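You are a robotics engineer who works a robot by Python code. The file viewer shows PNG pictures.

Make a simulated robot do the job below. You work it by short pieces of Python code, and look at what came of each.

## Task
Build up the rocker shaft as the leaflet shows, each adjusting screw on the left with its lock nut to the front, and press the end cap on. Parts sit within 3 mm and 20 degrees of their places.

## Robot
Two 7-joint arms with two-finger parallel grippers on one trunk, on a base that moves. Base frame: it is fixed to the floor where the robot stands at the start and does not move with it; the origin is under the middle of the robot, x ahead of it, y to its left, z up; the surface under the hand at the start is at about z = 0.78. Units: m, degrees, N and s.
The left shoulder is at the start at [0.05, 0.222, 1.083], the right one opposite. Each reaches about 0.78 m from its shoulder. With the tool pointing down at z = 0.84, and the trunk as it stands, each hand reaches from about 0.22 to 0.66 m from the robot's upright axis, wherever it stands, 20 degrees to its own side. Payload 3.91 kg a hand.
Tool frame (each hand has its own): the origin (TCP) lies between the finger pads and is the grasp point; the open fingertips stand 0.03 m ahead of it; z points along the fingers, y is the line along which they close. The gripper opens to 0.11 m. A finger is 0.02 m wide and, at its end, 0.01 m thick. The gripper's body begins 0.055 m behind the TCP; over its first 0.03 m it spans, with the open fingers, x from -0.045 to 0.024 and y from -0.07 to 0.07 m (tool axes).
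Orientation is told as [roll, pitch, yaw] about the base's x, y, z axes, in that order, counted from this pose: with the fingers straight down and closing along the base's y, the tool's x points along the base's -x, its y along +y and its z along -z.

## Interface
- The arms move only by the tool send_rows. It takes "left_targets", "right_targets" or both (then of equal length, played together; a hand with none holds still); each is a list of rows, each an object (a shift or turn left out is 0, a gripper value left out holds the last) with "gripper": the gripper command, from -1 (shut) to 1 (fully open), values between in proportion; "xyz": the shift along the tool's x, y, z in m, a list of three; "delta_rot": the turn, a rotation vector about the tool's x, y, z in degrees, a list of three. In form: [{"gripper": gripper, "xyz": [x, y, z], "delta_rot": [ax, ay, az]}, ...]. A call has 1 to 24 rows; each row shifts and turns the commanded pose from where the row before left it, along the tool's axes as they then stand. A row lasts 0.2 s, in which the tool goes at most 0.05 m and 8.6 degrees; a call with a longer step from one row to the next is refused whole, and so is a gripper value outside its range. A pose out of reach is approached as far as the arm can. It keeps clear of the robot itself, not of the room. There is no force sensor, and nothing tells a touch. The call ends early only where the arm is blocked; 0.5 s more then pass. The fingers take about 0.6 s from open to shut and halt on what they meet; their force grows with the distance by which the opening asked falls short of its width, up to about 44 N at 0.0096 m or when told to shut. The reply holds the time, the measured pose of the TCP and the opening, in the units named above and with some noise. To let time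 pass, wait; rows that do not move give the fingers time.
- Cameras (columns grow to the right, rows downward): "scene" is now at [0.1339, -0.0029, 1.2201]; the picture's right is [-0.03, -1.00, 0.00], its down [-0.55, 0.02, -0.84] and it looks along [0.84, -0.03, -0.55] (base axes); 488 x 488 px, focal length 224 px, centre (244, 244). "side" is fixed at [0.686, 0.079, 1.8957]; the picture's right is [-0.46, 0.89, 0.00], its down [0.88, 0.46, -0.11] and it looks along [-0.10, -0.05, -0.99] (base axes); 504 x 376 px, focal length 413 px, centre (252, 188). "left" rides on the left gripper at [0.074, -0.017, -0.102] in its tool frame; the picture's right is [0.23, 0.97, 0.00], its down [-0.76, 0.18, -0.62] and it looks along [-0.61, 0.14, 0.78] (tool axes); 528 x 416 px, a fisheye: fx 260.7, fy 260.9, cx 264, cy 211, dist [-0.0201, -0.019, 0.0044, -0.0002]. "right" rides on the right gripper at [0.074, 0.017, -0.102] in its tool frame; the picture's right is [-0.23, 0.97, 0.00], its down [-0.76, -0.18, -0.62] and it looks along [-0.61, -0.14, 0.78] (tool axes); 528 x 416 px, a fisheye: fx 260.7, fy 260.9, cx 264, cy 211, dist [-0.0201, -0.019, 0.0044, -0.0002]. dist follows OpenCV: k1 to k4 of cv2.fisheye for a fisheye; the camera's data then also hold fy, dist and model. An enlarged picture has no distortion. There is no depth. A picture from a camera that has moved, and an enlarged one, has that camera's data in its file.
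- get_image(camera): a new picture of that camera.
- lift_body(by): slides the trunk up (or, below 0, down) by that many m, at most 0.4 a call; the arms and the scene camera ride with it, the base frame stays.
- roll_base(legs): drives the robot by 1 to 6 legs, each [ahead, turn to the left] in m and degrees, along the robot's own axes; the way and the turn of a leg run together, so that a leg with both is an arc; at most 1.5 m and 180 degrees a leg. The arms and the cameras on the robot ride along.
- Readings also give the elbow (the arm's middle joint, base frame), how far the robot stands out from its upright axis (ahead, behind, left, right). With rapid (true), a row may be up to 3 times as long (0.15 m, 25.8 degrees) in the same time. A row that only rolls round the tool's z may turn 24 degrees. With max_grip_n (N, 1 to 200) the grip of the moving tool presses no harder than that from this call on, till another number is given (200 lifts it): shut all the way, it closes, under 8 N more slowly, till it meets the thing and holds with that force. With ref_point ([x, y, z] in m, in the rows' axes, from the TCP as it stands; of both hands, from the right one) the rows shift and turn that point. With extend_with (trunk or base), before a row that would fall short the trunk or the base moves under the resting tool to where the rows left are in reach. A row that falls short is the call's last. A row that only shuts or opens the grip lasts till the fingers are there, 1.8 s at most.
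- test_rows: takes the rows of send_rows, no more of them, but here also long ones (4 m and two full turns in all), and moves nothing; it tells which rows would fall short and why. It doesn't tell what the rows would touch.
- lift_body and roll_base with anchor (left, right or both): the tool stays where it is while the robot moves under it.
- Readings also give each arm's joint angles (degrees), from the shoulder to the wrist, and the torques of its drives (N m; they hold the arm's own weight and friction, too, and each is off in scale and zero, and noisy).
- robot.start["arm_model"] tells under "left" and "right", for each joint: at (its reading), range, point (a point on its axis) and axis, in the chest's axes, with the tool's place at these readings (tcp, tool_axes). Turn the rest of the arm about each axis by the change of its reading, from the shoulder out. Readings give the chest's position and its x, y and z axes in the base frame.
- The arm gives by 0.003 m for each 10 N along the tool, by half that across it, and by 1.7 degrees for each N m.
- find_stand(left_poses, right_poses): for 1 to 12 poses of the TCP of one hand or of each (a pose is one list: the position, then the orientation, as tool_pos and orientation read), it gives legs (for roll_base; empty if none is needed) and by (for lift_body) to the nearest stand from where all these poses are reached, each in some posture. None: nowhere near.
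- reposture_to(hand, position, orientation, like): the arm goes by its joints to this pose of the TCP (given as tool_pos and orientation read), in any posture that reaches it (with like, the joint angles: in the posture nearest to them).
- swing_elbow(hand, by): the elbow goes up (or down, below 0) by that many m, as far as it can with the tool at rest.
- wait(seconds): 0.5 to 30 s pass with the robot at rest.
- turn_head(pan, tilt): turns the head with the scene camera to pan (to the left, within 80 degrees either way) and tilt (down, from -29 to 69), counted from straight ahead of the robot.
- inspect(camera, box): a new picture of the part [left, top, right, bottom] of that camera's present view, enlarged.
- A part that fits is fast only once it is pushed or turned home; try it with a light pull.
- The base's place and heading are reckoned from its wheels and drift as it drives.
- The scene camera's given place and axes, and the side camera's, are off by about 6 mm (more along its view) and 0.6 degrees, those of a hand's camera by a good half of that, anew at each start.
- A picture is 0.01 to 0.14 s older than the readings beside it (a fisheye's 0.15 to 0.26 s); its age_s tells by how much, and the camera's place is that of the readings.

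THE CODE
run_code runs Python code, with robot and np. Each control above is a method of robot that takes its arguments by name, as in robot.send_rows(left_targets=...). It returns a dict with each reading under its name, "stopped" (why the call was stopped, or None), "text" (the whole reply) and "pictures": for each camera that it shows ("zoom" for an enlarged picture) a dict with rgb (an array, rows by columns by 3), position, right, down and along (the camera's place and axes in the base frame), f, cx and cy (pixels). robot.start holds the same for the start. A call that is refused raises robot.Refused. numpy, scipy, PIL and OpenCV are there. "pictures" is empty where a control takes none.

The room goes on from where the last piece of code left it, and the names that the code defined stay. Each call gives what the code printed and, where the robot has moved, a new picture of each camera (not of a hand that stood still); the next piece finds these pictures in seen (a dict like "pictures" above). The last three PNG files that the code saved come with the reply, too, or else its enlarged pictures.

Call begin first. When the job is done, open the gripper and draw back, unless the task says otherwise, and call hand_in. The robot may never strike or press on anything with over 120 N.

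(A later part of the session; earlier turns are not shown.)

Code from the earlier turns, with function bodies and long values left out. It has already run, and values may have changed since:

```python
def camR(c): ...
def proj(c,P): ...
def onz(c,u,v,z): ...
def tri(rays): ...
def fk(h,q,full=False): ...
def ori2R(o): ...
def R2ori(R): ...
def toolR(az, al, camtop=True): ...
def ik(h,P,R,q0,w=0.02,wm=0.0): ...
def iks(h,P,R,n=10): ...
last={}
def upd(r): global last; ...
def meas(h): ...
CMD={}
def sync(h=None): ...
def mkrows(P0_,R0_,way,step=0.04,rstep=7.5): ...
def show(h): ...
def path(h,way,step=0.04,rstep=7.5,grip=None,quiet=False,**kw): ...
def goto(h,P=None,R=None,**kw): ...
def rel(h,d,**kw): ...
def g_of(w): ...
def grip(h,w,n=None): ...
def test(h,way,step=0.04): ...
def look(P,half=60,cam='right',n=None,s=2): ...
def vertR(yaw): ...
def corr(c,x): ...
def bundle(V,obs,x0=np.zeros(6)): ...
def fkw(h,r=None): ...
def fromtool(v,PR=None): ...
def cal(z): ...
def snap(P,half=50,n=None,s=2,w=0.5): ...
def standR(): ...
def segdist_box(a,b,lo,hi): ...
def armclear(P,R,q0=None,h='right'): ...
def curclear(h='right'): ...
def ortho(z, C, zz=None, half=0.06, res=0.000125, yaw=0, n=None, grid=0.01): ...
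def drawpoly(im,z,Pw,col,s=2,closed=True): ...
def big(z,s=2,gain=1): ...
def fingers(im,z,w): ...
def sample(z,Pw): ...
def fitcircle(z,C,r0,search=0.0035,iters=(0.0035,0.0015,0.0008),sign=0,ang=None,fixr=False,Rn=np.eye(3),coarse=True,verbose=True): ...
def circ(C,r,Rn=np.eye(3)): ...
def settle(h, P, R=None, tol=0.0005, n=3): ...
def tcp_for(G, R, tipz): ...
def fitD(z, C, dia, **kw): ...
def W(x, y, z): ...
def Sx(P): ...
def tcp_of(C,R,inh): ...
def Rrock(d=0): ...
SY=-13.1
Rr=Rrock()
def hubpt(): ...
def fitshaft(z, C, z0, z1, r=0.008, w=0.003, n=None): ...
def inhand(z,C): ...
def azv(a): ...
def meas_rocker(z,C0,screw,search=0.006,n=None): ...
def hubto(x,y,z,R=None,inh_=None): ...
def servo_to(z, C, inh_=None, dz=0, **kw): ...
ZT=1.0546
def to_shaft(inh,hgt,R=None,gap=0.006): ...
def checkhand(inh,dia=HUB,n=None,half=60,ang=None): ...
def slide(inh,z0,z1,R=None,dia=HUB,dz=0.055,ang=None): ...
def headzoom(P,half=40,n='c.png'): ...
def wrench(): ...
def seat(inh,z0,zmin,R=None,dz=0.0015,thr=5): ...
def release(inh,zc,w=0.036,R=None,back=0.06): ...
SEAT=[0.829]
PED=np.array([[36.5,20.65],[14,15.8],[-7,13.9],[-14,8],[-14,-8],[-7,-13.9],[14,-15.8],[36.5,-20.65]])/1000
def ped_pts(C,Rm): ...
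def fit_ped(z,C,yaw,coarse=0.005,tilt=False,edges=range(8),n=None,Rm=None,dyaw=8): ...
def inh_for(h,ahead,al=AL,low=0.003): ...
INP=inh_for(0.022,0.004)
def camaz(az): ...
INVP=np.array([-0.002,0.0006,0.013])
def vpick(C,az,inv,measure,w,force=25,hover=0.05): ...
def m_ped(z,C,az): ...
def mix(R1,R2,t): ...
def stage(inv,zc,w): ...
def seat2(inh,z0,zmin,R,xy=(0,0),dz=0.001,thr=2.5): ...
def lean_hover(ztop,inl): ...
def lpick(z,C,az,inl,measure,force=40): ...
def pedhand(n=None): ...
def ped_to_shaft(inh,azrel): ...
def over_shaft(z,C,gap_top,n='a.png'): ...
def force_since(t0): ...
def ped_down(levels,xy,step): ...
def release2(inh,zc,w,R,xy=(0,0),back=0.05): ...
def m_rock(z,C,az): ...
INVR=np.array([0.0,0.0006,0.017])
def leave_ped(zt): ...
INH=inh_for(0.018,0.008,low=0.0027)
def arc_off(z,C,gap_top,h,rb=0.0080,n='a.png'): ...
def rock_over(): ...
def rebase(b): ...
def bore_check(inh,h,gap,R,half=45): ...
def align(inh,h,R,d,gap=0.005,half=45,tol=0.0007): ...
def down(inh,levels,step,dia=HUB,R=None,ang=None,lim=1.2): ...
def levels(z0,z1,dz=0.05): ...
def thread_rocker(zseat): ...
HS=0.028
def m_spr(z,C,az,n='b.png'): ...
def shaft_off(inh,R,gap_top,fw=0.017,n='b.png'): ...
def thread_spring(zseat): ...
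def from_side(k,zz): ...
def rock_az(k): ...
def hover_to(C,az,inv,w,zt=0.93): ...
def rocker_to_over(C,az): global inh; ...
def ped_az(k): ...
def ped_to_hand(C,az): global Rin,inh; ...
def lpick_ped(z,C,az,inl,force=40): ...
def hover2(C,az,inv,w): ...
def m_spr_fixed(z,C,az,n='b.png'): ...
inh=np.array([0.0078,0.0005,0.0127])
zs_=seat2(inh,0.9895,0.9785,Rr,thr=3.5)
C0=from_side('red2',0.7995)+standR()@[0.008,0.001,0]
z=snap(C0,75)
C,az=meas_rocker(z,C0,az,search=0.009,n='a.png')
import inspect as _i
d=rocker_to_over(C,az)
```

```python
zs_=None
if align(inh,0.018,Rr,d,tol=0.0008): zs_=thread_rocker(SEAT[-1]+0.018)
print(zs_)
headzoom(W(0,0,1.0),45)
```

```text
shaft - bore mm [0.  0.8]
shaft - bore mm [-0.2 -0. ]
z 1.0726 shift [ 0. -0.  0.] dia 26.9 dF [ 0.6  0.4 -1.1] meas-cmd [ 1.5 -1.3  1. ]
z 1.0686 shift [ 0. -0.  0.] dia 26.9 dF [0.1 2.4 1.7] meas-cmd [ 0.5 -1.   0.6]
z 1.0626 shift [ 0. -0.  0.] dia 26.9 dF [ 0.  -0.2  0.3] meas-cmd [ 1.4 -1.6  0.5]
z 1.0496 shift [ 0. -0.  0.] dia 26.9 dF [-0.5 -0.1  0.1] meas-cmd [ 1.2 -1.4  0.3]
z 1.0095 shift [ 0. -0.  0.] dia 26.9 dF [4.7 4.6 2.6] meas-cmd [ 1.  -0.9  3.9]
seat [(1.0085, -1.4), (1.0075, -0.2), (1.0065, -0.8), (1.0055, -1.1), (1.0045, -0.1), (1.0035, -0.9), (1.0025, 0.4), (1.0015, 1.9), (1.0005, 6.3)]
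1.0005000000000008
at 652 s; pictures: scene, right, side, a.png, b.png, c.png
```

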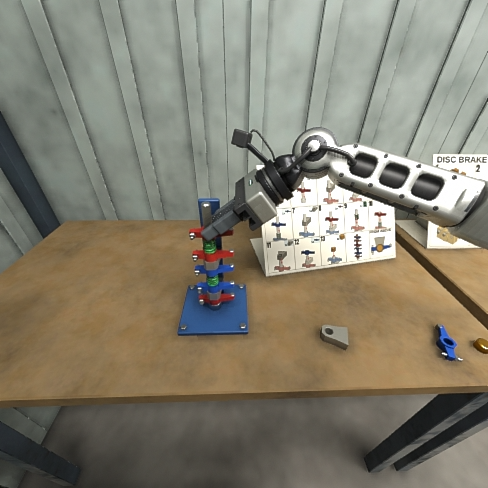

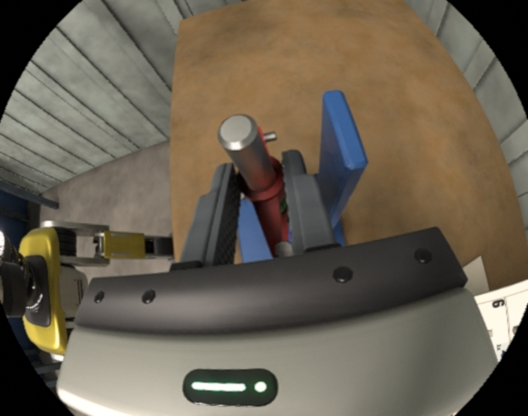

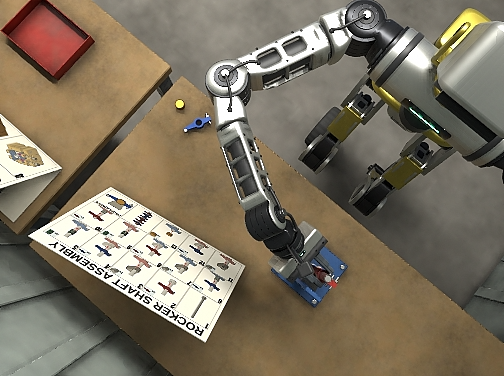

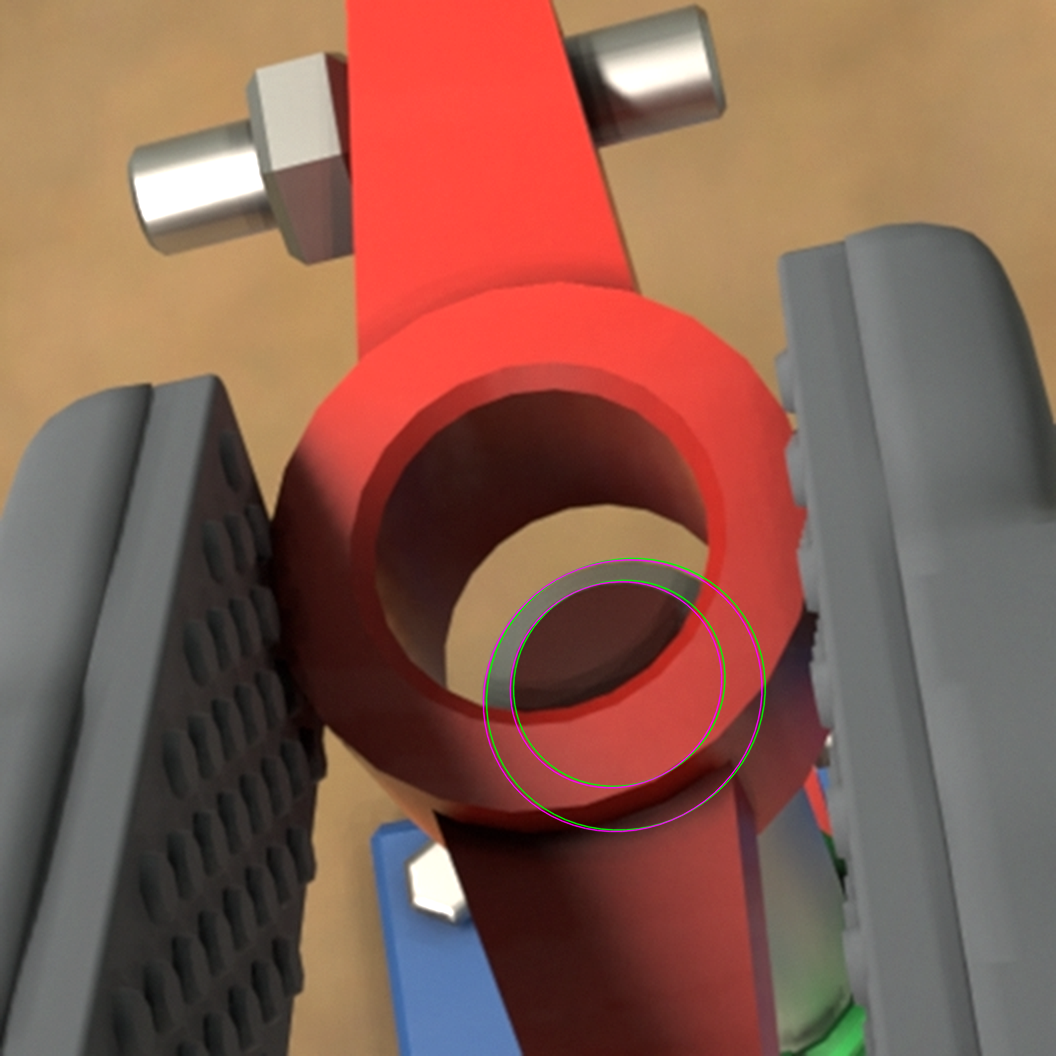

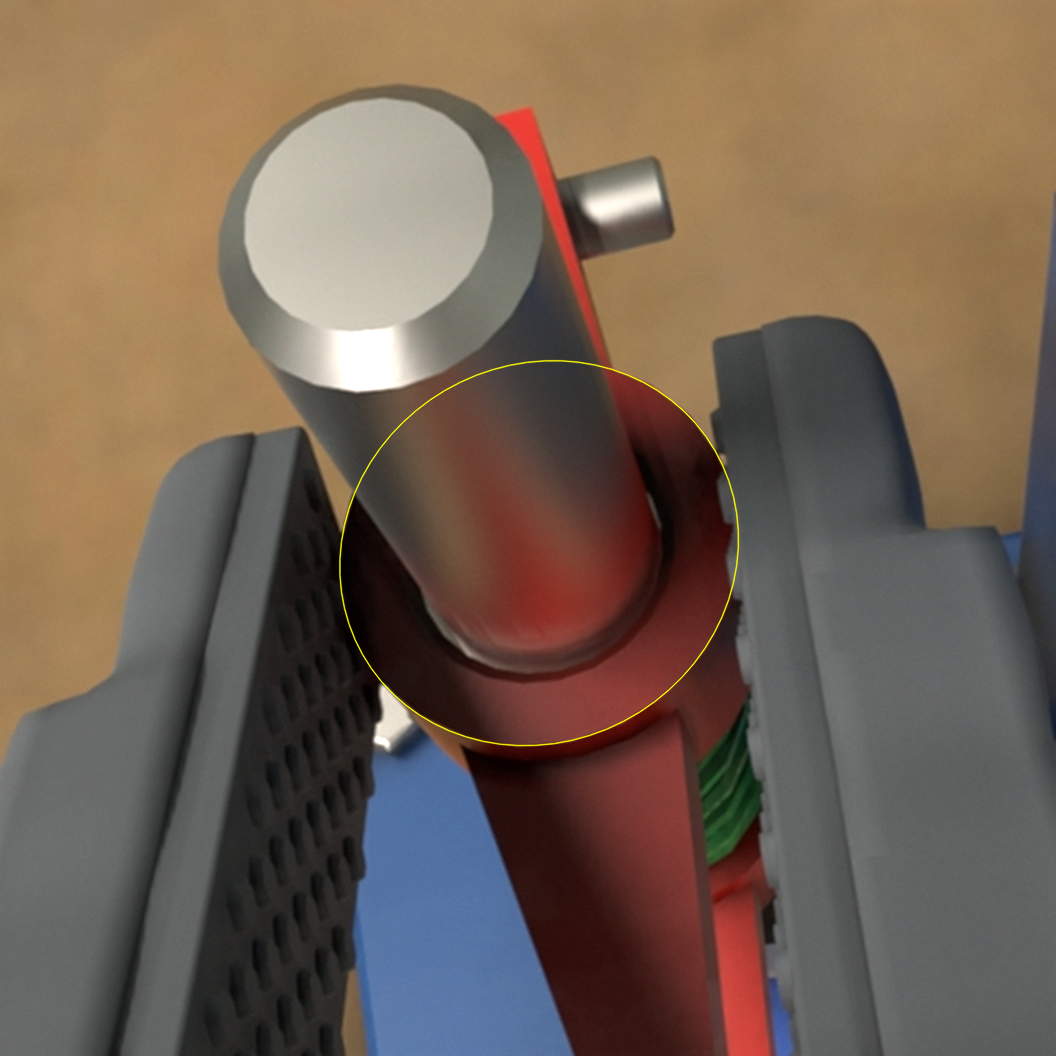

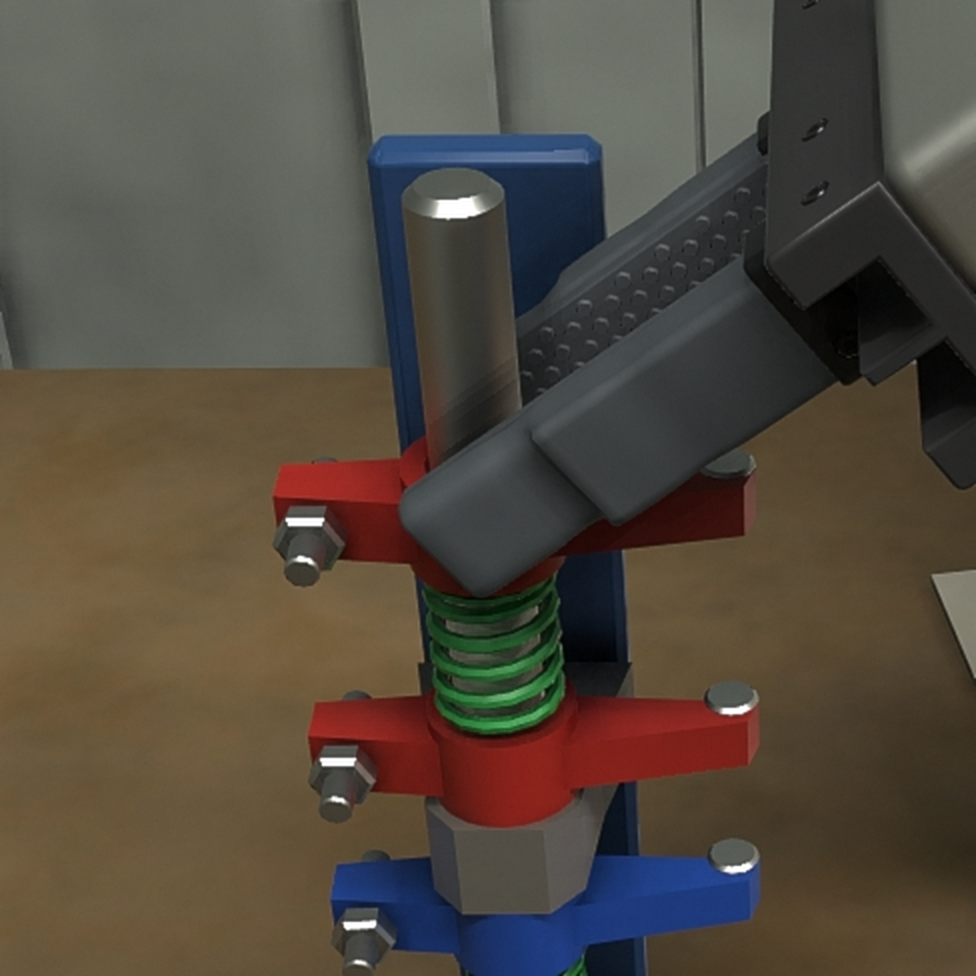

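```python
release2(inh,zs_+0.002,0.036,Rr,back=0.06); SEAT.append(1.0045)
headzoom(W(0,0,1.0),45)
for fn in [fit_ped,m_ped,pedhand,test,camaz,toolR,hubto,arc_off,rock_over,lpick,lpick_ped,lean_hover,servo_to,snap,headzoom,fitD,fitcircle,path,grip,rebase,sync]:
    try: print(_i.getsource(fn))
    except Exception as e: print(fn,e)
print(INVP,INVR,INH,INP)
```

```text
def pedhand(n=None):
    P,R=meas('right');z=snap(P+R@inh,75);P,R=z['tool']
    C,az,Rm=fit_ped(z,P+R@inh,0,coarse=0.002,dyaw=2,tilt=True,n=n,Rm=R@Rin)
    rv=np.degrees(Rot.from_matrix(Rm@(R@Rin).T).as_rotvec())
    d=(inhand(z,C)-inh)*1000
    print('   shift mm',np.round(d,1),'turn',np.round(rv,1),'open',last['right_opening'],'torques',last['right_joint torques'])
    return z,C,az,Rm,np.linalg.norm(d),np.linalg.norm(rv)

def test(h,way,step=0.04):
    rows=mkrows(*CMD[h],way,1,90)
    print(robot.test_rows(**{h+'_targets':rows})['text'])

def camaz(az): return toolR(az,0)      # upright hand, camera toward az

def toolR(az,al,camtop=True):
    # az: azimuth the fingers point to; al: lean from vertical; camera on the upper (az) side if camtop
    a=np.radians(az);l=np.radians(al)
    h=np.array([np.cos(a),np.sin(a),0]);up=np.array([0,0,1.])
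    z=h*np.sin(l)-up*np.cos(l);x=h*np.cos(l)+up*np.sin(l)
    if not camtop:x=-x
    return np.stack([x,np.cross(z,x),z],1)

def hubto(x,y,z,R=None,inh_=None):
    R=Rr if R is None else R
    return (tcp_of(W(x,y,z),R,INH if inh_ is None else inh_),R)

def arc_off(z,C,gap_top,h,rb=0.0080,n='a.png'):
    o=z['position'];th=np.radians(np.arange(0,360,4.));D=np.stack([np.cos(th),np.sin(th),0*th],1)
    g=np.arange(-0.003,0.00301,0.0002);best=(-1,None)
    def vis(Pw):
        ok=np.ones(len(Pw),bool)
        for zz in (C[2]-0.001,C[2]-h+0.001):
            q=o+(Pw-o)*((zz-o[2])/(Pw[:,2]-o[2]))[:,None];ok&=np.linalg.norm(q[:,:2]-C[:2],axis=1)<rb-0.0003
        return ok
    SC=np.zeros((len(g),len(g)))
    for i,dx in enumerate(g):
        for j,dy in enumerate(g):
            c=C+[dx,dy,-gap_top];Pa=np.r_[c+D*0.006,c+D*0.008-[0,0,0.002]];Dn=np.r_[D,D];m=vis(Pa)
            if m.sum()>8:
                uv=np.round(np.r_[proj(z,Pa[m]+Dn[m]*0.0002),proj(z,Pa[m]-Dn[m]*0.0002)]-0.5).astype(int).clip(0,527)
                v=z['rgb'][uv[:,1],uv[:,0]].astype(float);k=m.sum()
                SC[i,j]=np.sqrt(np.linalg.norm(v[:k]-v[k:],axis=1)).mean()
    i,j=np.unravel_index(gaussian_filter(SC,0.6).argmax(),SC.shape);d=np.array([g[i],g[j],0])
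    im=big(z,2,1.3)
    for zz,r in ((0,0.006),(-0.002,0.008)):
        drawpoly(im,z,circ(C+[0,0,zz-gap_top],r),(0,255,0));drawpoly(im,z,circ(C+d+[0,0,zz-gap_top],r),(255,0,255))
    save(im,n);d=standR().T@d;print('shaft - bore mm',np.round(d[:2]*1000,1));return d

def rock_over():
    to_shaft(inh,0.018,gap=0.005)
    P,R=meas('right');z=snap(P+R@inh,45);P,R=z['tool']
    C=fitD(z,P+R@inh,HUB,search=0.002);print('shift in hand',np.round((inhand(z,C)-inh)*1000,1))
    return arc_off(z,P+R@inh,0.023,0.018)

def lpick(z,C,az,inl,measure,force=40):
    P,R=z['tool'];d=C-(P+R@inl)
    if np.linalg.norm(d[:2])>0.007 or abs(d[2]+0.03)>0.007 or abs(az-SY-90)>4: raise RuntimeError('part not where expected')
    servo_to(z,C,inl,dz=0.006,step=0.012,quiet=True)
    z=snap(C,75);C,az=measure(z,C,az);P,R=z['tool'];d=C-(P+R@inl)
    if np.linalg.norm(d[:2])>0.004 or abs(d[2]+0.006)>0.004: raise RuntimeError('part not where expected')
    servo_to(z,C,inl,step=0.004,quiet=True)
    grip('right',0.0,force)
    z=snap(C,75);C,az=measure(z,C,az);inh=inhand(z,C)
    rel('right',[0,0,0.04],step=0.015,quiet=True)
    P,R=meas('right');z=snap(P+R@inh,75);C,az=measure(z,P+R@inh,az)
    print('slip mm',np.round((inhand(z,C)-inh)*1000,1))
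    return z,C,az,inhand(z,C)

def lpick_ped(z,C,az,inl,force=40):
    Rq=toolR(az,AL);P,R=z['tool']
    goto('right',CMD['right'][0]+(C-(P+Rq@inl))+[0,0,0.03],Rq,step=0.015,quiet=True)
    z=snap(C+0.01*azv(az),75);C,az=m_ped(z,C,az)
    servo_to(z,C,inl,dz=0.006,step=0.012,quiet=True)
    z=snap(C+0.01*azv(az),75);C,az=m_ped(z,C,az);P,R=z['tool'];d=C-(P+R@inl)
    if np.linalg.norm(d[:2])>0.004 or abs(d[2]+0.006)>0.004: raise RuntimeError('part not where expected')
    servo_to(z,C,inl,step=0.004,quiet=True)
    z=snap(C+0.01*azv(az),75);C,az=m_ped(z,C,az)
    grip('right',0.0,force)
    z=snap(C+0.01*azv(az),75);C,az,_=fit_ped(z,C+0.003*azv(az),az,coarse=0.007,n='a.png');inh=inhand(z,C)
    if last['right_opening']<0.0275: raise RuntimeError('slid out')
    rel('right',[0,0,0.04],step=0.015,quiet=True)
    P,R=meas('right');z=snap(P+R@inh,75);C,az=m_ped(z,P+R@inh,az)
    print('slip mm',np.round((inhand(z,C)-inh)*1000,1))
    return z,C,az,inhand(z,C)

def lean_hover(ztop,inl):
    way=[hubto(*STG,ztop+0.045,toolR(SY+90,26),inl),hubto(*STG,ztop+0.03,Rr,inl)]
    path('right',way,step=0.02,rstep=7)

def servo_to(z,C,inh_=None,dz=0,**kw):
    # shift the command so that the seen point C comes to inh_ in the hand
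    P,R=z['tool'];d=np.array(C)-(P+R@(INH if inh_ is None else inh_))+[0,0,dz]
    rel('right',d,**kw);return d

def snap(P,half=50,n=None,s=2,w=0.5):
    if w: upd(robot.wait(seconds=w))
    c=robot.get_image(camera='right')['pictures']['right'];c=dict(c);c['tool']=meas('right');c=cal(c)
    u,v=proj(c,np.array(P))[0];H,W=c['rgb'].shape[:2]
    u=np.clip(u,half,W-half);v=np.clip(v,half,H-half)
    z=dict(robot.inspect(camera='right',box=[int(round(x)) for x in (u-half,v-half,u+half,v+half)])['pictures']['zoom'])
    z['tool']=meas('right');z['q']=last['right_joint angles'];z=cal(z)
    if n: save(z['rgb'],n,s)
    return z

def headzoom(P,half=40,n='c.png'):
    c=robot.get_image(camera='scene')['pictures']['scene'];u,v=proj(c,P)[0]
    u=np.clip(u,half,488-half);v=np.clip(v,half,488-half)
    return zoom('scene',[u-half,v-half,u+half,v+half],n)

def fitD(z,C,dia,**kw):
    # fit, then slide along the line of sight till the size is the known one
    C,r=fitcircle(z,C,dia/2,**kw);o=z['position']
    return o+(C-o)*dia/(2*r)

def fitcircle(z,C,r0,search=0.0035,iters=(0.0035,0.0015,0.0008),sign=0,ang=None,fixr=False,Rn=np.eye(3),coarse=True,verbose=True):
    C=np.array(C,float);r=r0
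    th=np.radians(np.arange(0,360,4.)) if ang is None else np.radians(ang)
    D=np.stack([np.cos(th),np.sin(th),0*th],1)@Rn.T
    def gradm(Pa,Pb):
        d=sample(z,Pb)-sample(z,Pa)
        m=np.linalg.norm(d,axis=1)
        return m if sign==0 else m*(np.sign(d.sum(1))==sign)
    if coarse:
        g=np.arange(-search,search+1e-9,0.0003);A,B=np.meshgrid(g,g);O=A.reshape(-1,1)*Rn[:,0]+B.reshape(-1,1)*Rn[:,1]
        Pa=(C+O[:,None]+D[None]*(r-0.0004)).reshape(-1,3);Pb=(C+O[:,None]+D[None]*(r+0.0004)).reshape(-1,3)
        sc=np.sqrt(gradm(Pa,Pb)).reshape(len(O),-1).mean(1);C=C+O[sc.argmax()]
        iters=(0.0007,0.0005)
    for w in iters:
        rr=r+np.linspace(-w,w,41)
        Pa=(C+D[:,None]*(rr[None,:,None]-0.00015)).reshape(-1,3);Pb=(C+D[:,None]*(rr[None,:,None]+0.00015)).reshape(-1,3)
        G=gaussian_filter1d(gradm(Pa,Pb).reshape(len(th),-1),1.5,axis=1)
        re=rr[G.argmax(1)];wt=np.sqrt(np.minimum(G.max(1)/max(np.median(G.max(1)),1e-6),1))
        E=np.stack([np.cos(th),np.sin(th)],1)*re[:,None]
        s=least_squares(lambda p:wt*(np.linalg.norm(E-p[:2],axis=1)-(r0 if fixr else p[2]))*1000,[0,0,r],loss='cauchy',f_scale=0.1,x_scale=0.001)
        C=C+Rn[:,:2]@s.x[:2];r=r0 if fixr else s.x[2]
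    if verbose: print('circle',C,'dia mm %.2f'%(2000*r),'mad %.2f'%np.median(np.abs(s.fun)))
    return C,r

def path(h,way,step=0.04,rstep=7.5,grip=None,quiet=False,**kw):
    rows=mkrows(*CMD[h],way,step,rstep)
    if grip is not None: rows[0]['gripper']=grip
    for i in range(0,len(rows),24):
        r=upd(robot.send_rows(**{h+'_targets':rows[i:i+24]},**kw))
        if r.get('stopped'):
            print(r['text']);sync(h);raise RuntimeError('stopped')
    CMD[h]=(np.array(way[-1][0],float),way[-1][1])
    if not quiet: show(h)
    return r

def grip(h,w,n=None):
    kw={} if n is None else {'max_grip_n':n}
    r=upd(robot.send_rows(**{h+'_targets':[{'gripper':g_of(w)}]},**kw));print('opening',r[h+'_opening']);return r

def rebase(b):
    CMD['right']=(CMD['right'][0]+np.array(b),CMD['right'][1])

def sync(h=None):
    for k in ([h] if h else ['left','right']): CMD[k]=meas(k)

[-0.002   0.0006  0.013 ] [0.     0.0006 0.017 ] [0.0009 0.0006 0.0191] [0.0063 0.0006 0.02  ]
at 655 s; pictures: scene, right, side, c.png
```

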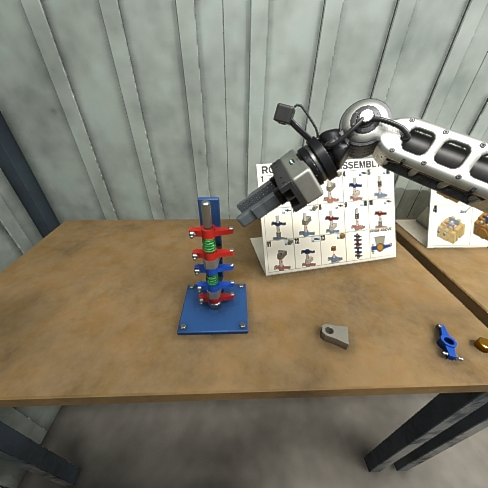

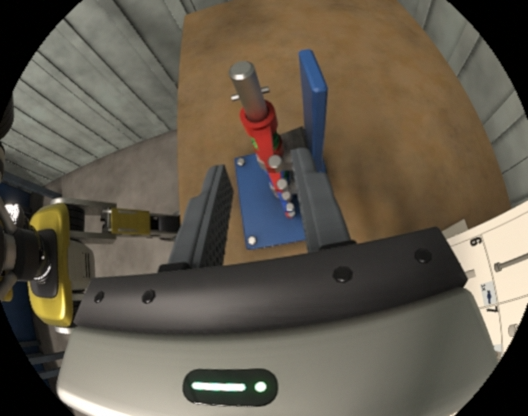

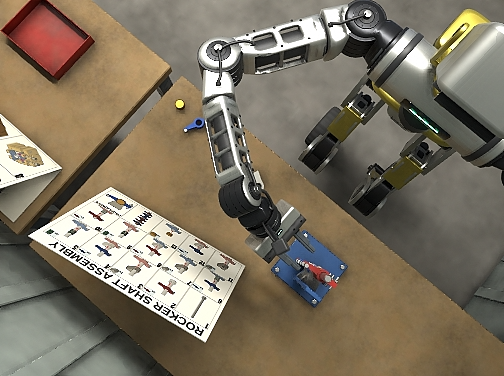

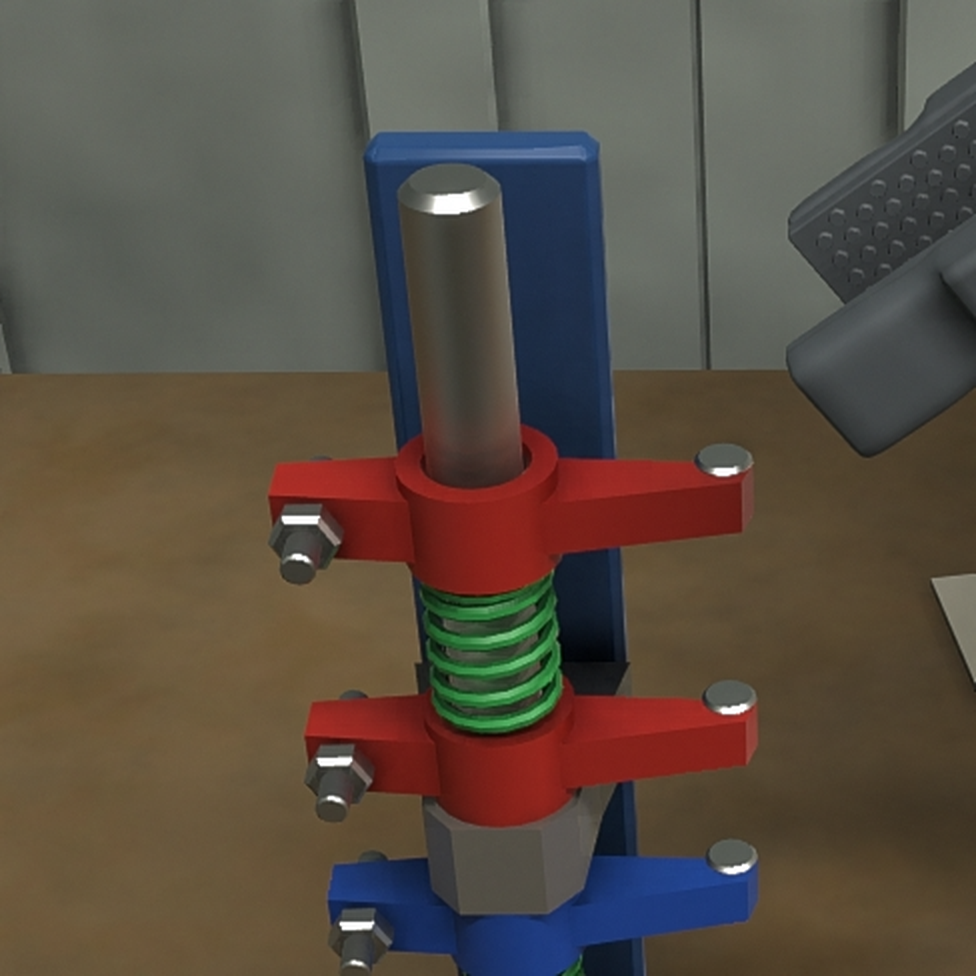

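```python
print(ped_az('ped2')-SY, Sx(CMD['right'][0]))
for a in (0,90,180):
    print('--- camera az',a)
    test('right',[hubto(0,-0.08,1.10,camaz(SY+90),INVP),hubto(0,0,1.10,camaz(SY+a),INVP),hubto(0,0,1.0265,camaz(SY+a),INVP)])
```

```text
-110.34776216499549 [-0.0006 -0.0769  1.0451]
--- camera az 0
every row is in reach
--- camera az 90
every row is in reach
--- camera az 180
every row is in reach
at 655 s; pictures: scene, side
```

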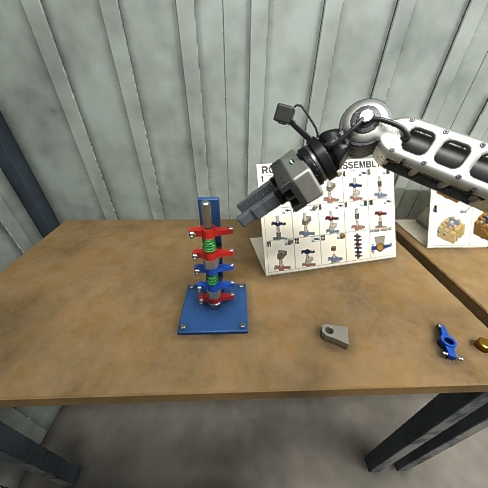

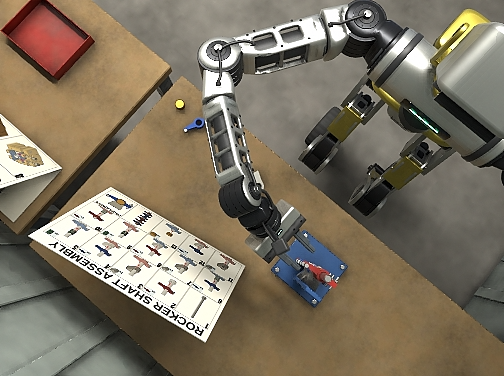

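```python
print(np.round(PED*1000,1))
INVN=np.array([0.002,0.0006,0.013])
C=W(-0.0766+0.005,-0.2416,0.8035);azp=ped_az('ped2')
hover_to(C,azp+180,INVN,0.06,zt=1.04)
z=snap(C,90,'b.png');C,azp,_=fit_ped(z,C,azp,coarse=0.009,n='a.png')
```

```text
[[ 36.5  20.6]
 [ 14.   15.8]
 [ -7.   13.9]
 [-14.    8. ]
 [-14.   -8. ]
 [ -7.  -13.9]
 [ 14.  -15.8]
 [ 36.5 -20.6]]
every row is in reach
right P [0.5687 0.0351 0.8869] err mm [ 0.  -2.2  0.4] rot [ 0.1 -0.4 -0.3] open 0.0603 q [97.3, 48.1, -99.3, 112.0, -87.3, 84.3, -6.7] chest z 1.0783
ped [-0.0741 -0.2425  0.8051] roll,pitch,yaw (stand) [   0.    0. -110.] mad px 0.18 in hand mm [ 1.7 -3.3 82. ]
at 659 s; pictures: scene, right, side, b.png, a.png
```

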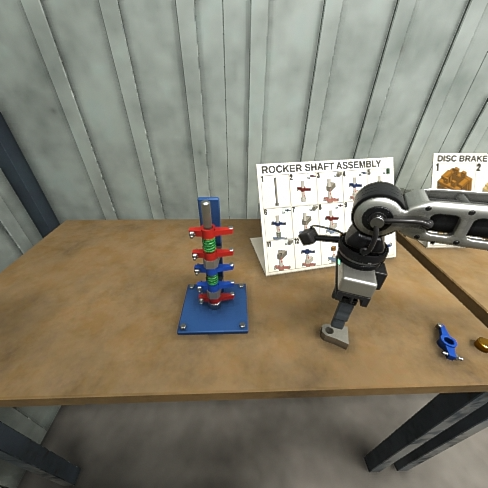

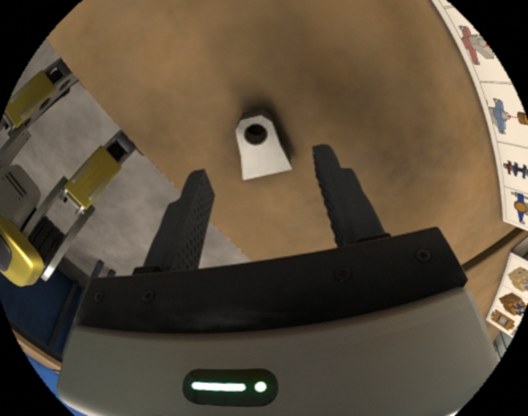

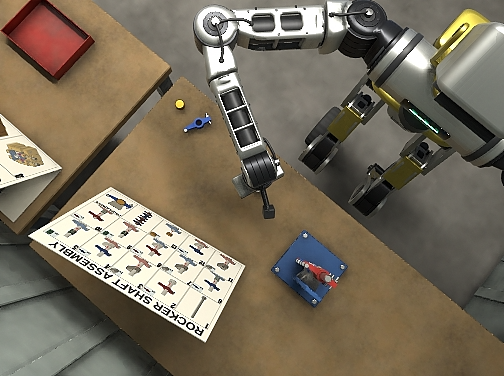

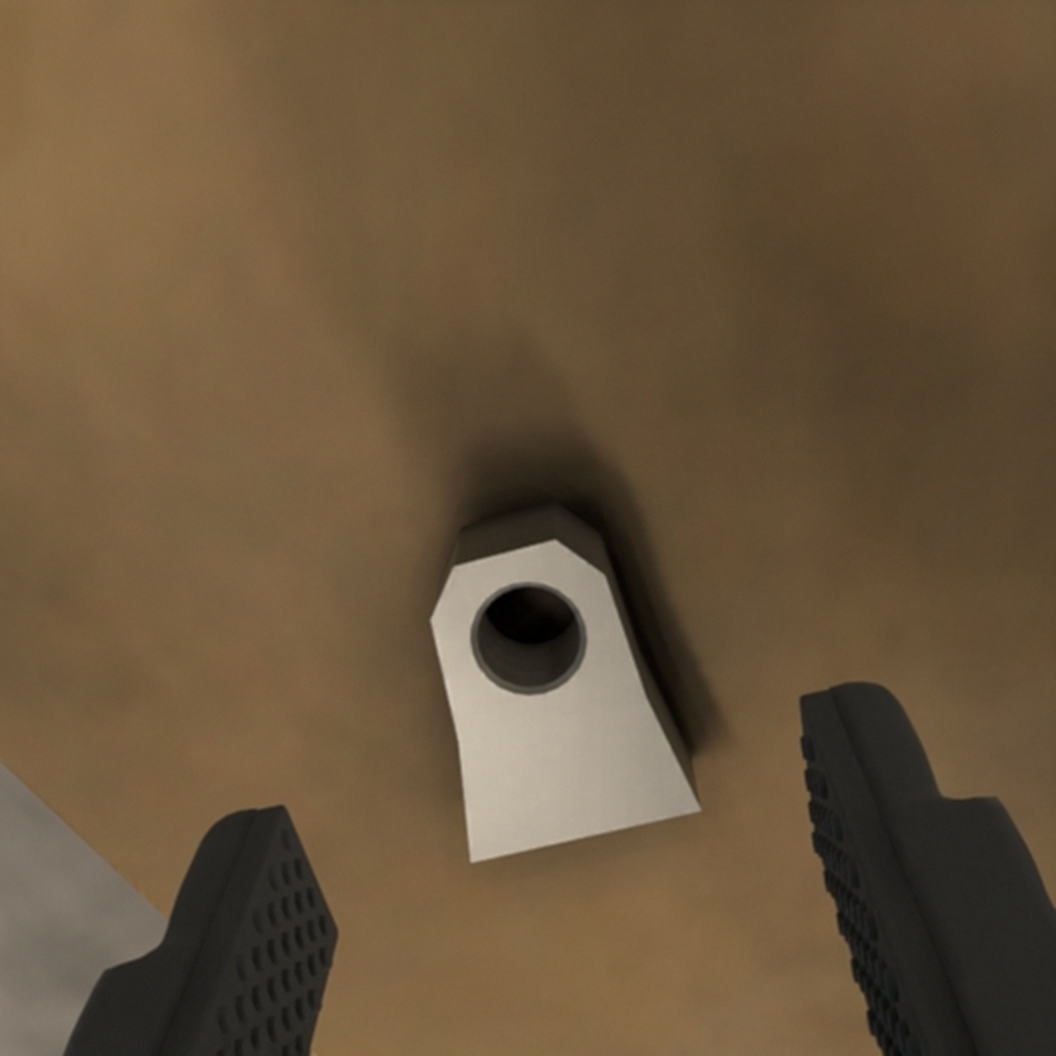

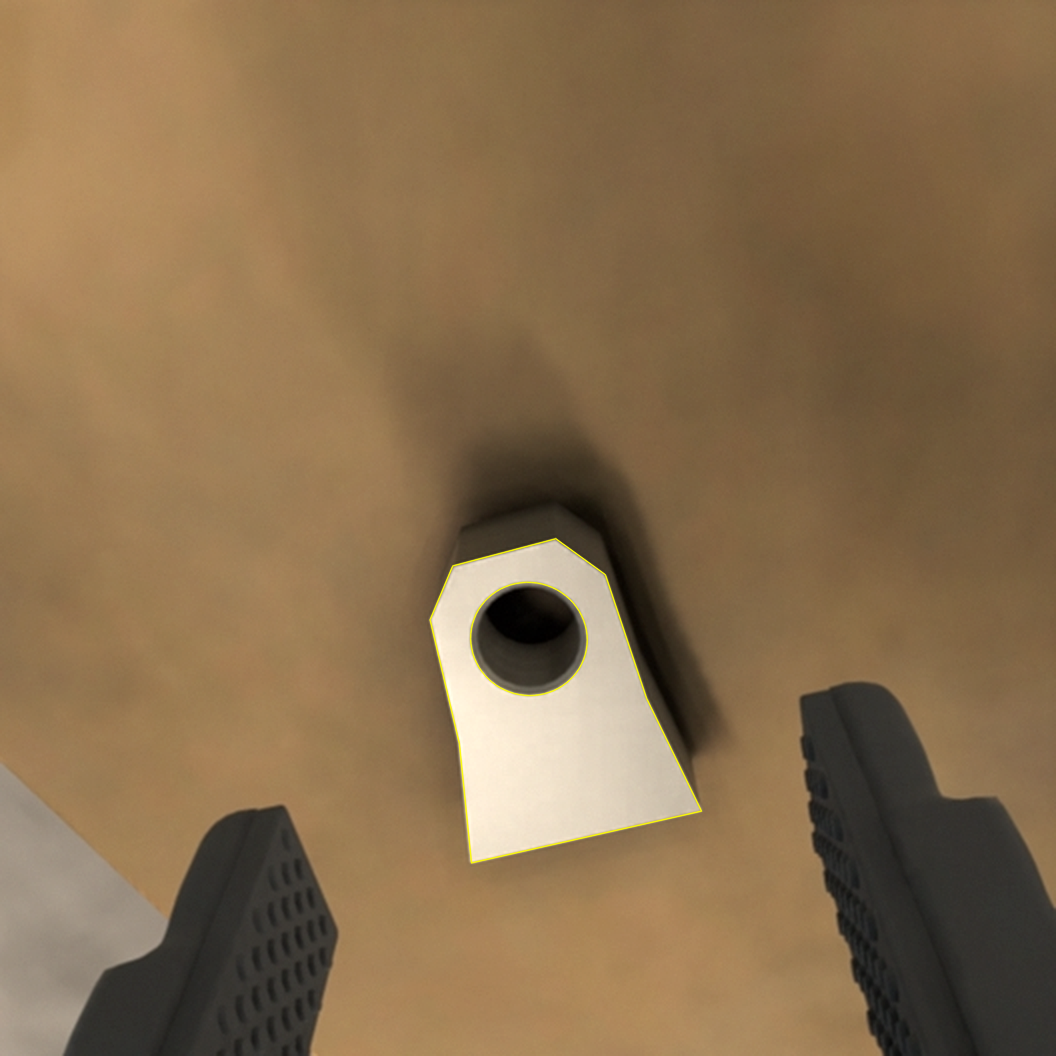

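```python
def m_pedn(z,C,az):
    C,a,_=fit_ped(z,C,az-180)
    a=a+180
    a=az+((a-az+180)%360-180)
    return C,a
inh,az,zc=vpick(C,azp+180,INVN,m_pedn,0.052,force=30)
P,R=meas('right');z=snap(P+R@inh,75);P,R=z['tool']
Cc,azf,Rm=fit_ped(z,P+R@inh,az-180,tilt=True,n='a.png')
Rin=R.T@Rm;print(np.round(Rin,3),inh)
```

```text
right P [0.5662 0.0361 0.8696] err mm [ 0.2 -0.9  1.5] rot [ 0.1 -0.3 -0.3] open 0.0521 q [95.4, 48.3, -100.2, 112.4, -89.3, 82.6, -6.4] chest z 1.0783
ped [-0.0744 -0.242   0.8041] roll,pitch,yaw (stand) [   0.     0.  -109.9] mad px 0.23 in hand mm [ 2.6 -1.  65.8]
ped [-0.0745 -0.243   0.8039] roll,pitch,yaw (stand) [   0.     0.  -109.8] mad px 0.26 in hand mm [ 3.8  2.9 34.4]
right P [0.5687 0.0359 0.8154] err mm [ 0.2 -2.8 -0.5] rot [0.1 0.  0.2] open 0.0521 q [89.2, 46.9, -102.9, 109.9, -95.2, 77.4, -7.1] chest z 1.0783
opening 0.0304
ped [-0.071  -0.2433  0.8022] roll,pitch,yaw (stand) [   0.     0.  -111.5] mad px 0.19 in hand mm [ 1.7  0.9 13.2]
ped [-0.0705 -0.2437  0.8338] roll,pitch,yaw (stand) [   0.     0.  -111.5] mad px 0.29 in hand mm [ 1.7  0.9 13.1]
slip mm [ 0.1  0.  -0. ] picked at z 0.8027195686940716
ped [-0.0706 -0.2437  0.8335] roll,pitch,yaw (stand) [  -0.4   -0.1 -111.5] mad px 0.23 in hand mm [ 1.7  0.8 13.3]
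[[-0.999 -0.032  0.003]
 [-0.032  0.999  0.005]
 [-0.003  0.005 -1.   ]] [0.0017 0.0009 0.0131]
at 667 s; pictures: scene, right, side, b.png, a.png
```

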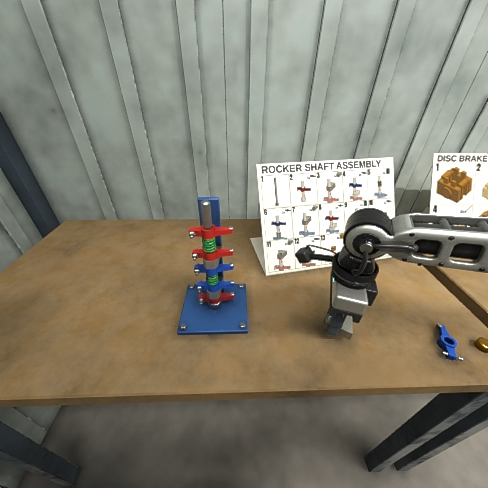

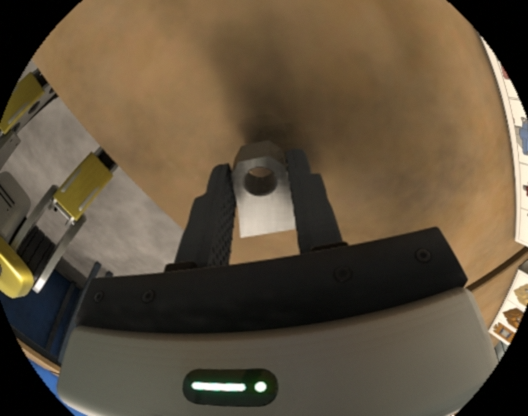

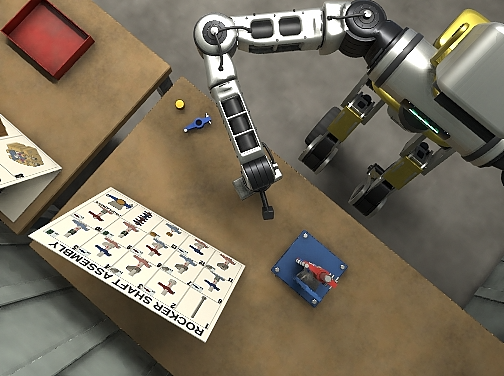

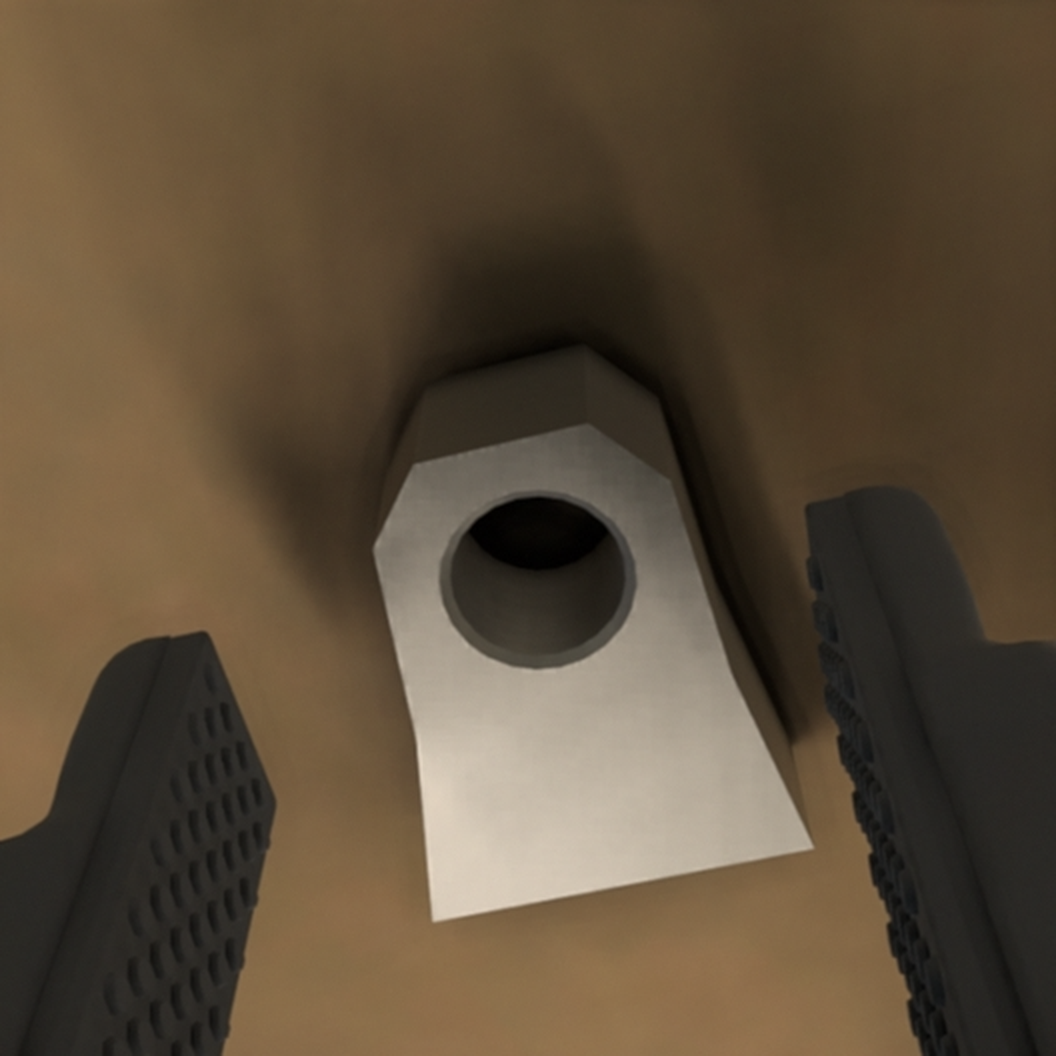

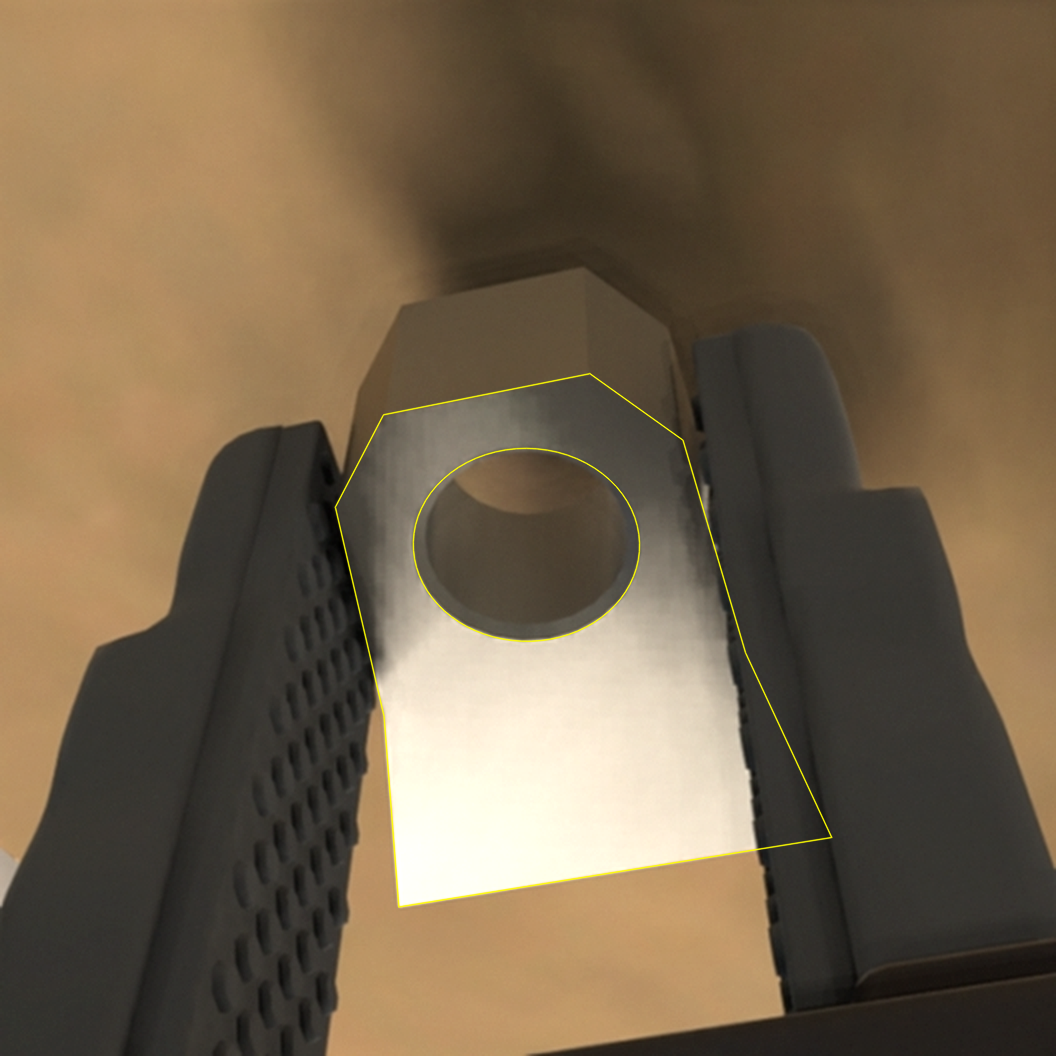

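```python
Rp=camaz(SY+180+1.8)
P,R=CMD['right'];c=Sx(P+R@inh)
way=[hubto(c[0],c[1],0.95,R,inh),hubto(-0.05,-0.17,1.08,camaz(SY+110),inh),hubto(-0.03,-0.12,1.115,camaz(SY+160),inh)]
test('right',way+[hubto(0,0,1.115,Rp,inh),hubto(0,0,1.0265,Rp,inh)])
path('right',way,step=0.03)
print(last['right_elbow'] if 'right_elbow' in last else [k for k in last])
```

```text
every row is in reach
right P [0.6397 0.1412 1.1293] err mm [ 0.3 -4.8  1.2] rot [ 0.2 -0.1  0.2] open 0.0304 q [121.6, 16.9, -91.1, 72.4, -62.9, 106.1, -101.5] chest z 1.078
[0.4349, -0.0411, 1.23]
at 670 s; pictures: scene, right, side
```

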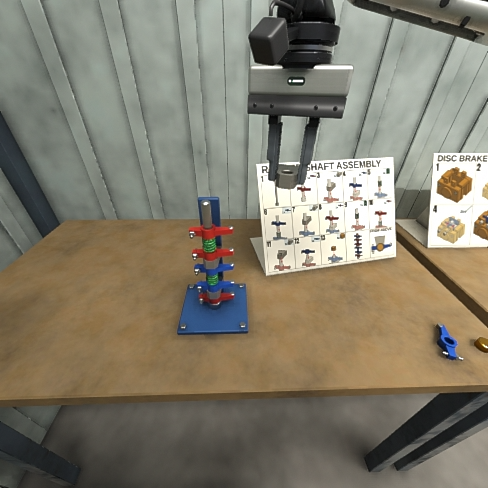

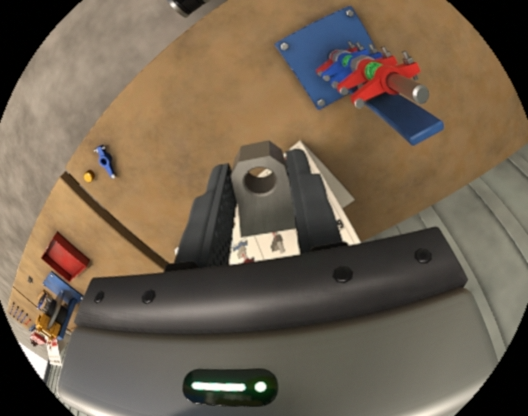

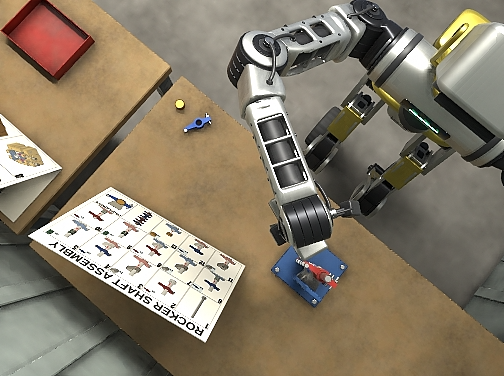

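```python
am=robot.start['arm_model']['right']
print([j['range'] for j in am['joints']] if 'joints' in am else am)
path('right',[hubto(0,0,1.115,Rp,inh),hubto(0,0,ZT+0.022+0.022,Rp,inh)],step=0.02)
z,Cc,azf,Rm,dd,tt=pedhand('a.png')
headzoom(W(0,0,1.07),35)
```

```text
{'at': [136.25, 21.09, -92.38, 72.2, -50.87, 115.16, -120.66], 'range': [[-66.0, 170.0], [-23.0, 147.0], [-147.0, 147.0], [2.0, 144.0], [-164.0, 164.0], [-115.0, 115.0], [-172.0, 172.0]], 'point': [[0.05, -0.1578, 0.0], [0.05, -0.2222, 0.0], [0.1076, -0.2544, 0.0602], [0.2476, -0.3107, 0.2052], [0.3008, -0.2516, 0.2559], [0.3913, -0.0993, 0.3393], [0.3914, -0.0992, 0.2843]], 'axis': [[0.0, -1.0, 0.0], [0.7224, 0.0, -0.6915], [0.6451, -0.3598, 0.674], [-0.7115, 0.0388, 0.7017], [0.4624, 0.7776, 0.426], [-0.8594, 0.5113, -0.0003], [0.0007, 0.0006, -1.0]], 'slides': [False, False, False, False, False, False, False], 'tcp': [0.3915, -0.0992, 0.1493], 'tool_axes': [[-1.0, 0.0015, -0.0007], [0.0015, 1.0, 0.0006], [0.0007, 0.0006, -1.0]]}
right P [0.6941 0.2537 1.1129] err mm [-2.2 -2.9  1.2] rot [ 0.2 -0.2  0. ] open 0.0304 q [117.4, -9.1, -89.5, 42.6, -68.2, 106.6, -127.3] chest z 1.078
ped [-0.0016 -0.0032  1.0997] roll,pitch,yaw (stand) [-0.1 -0.3  0. ] mad px 0.16 in hand mm [ 1.7  0.8 13.2]
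   shift mm [-0.1 -0.   0.1] turn [0.1 0.1 0. ] open 0.0304 torques [14.3, 2.65, 4.75, -1.37, 0.06, -0.02, -0.05]
at 673 s; pictures: scene, right, side, a.png, c.png
```

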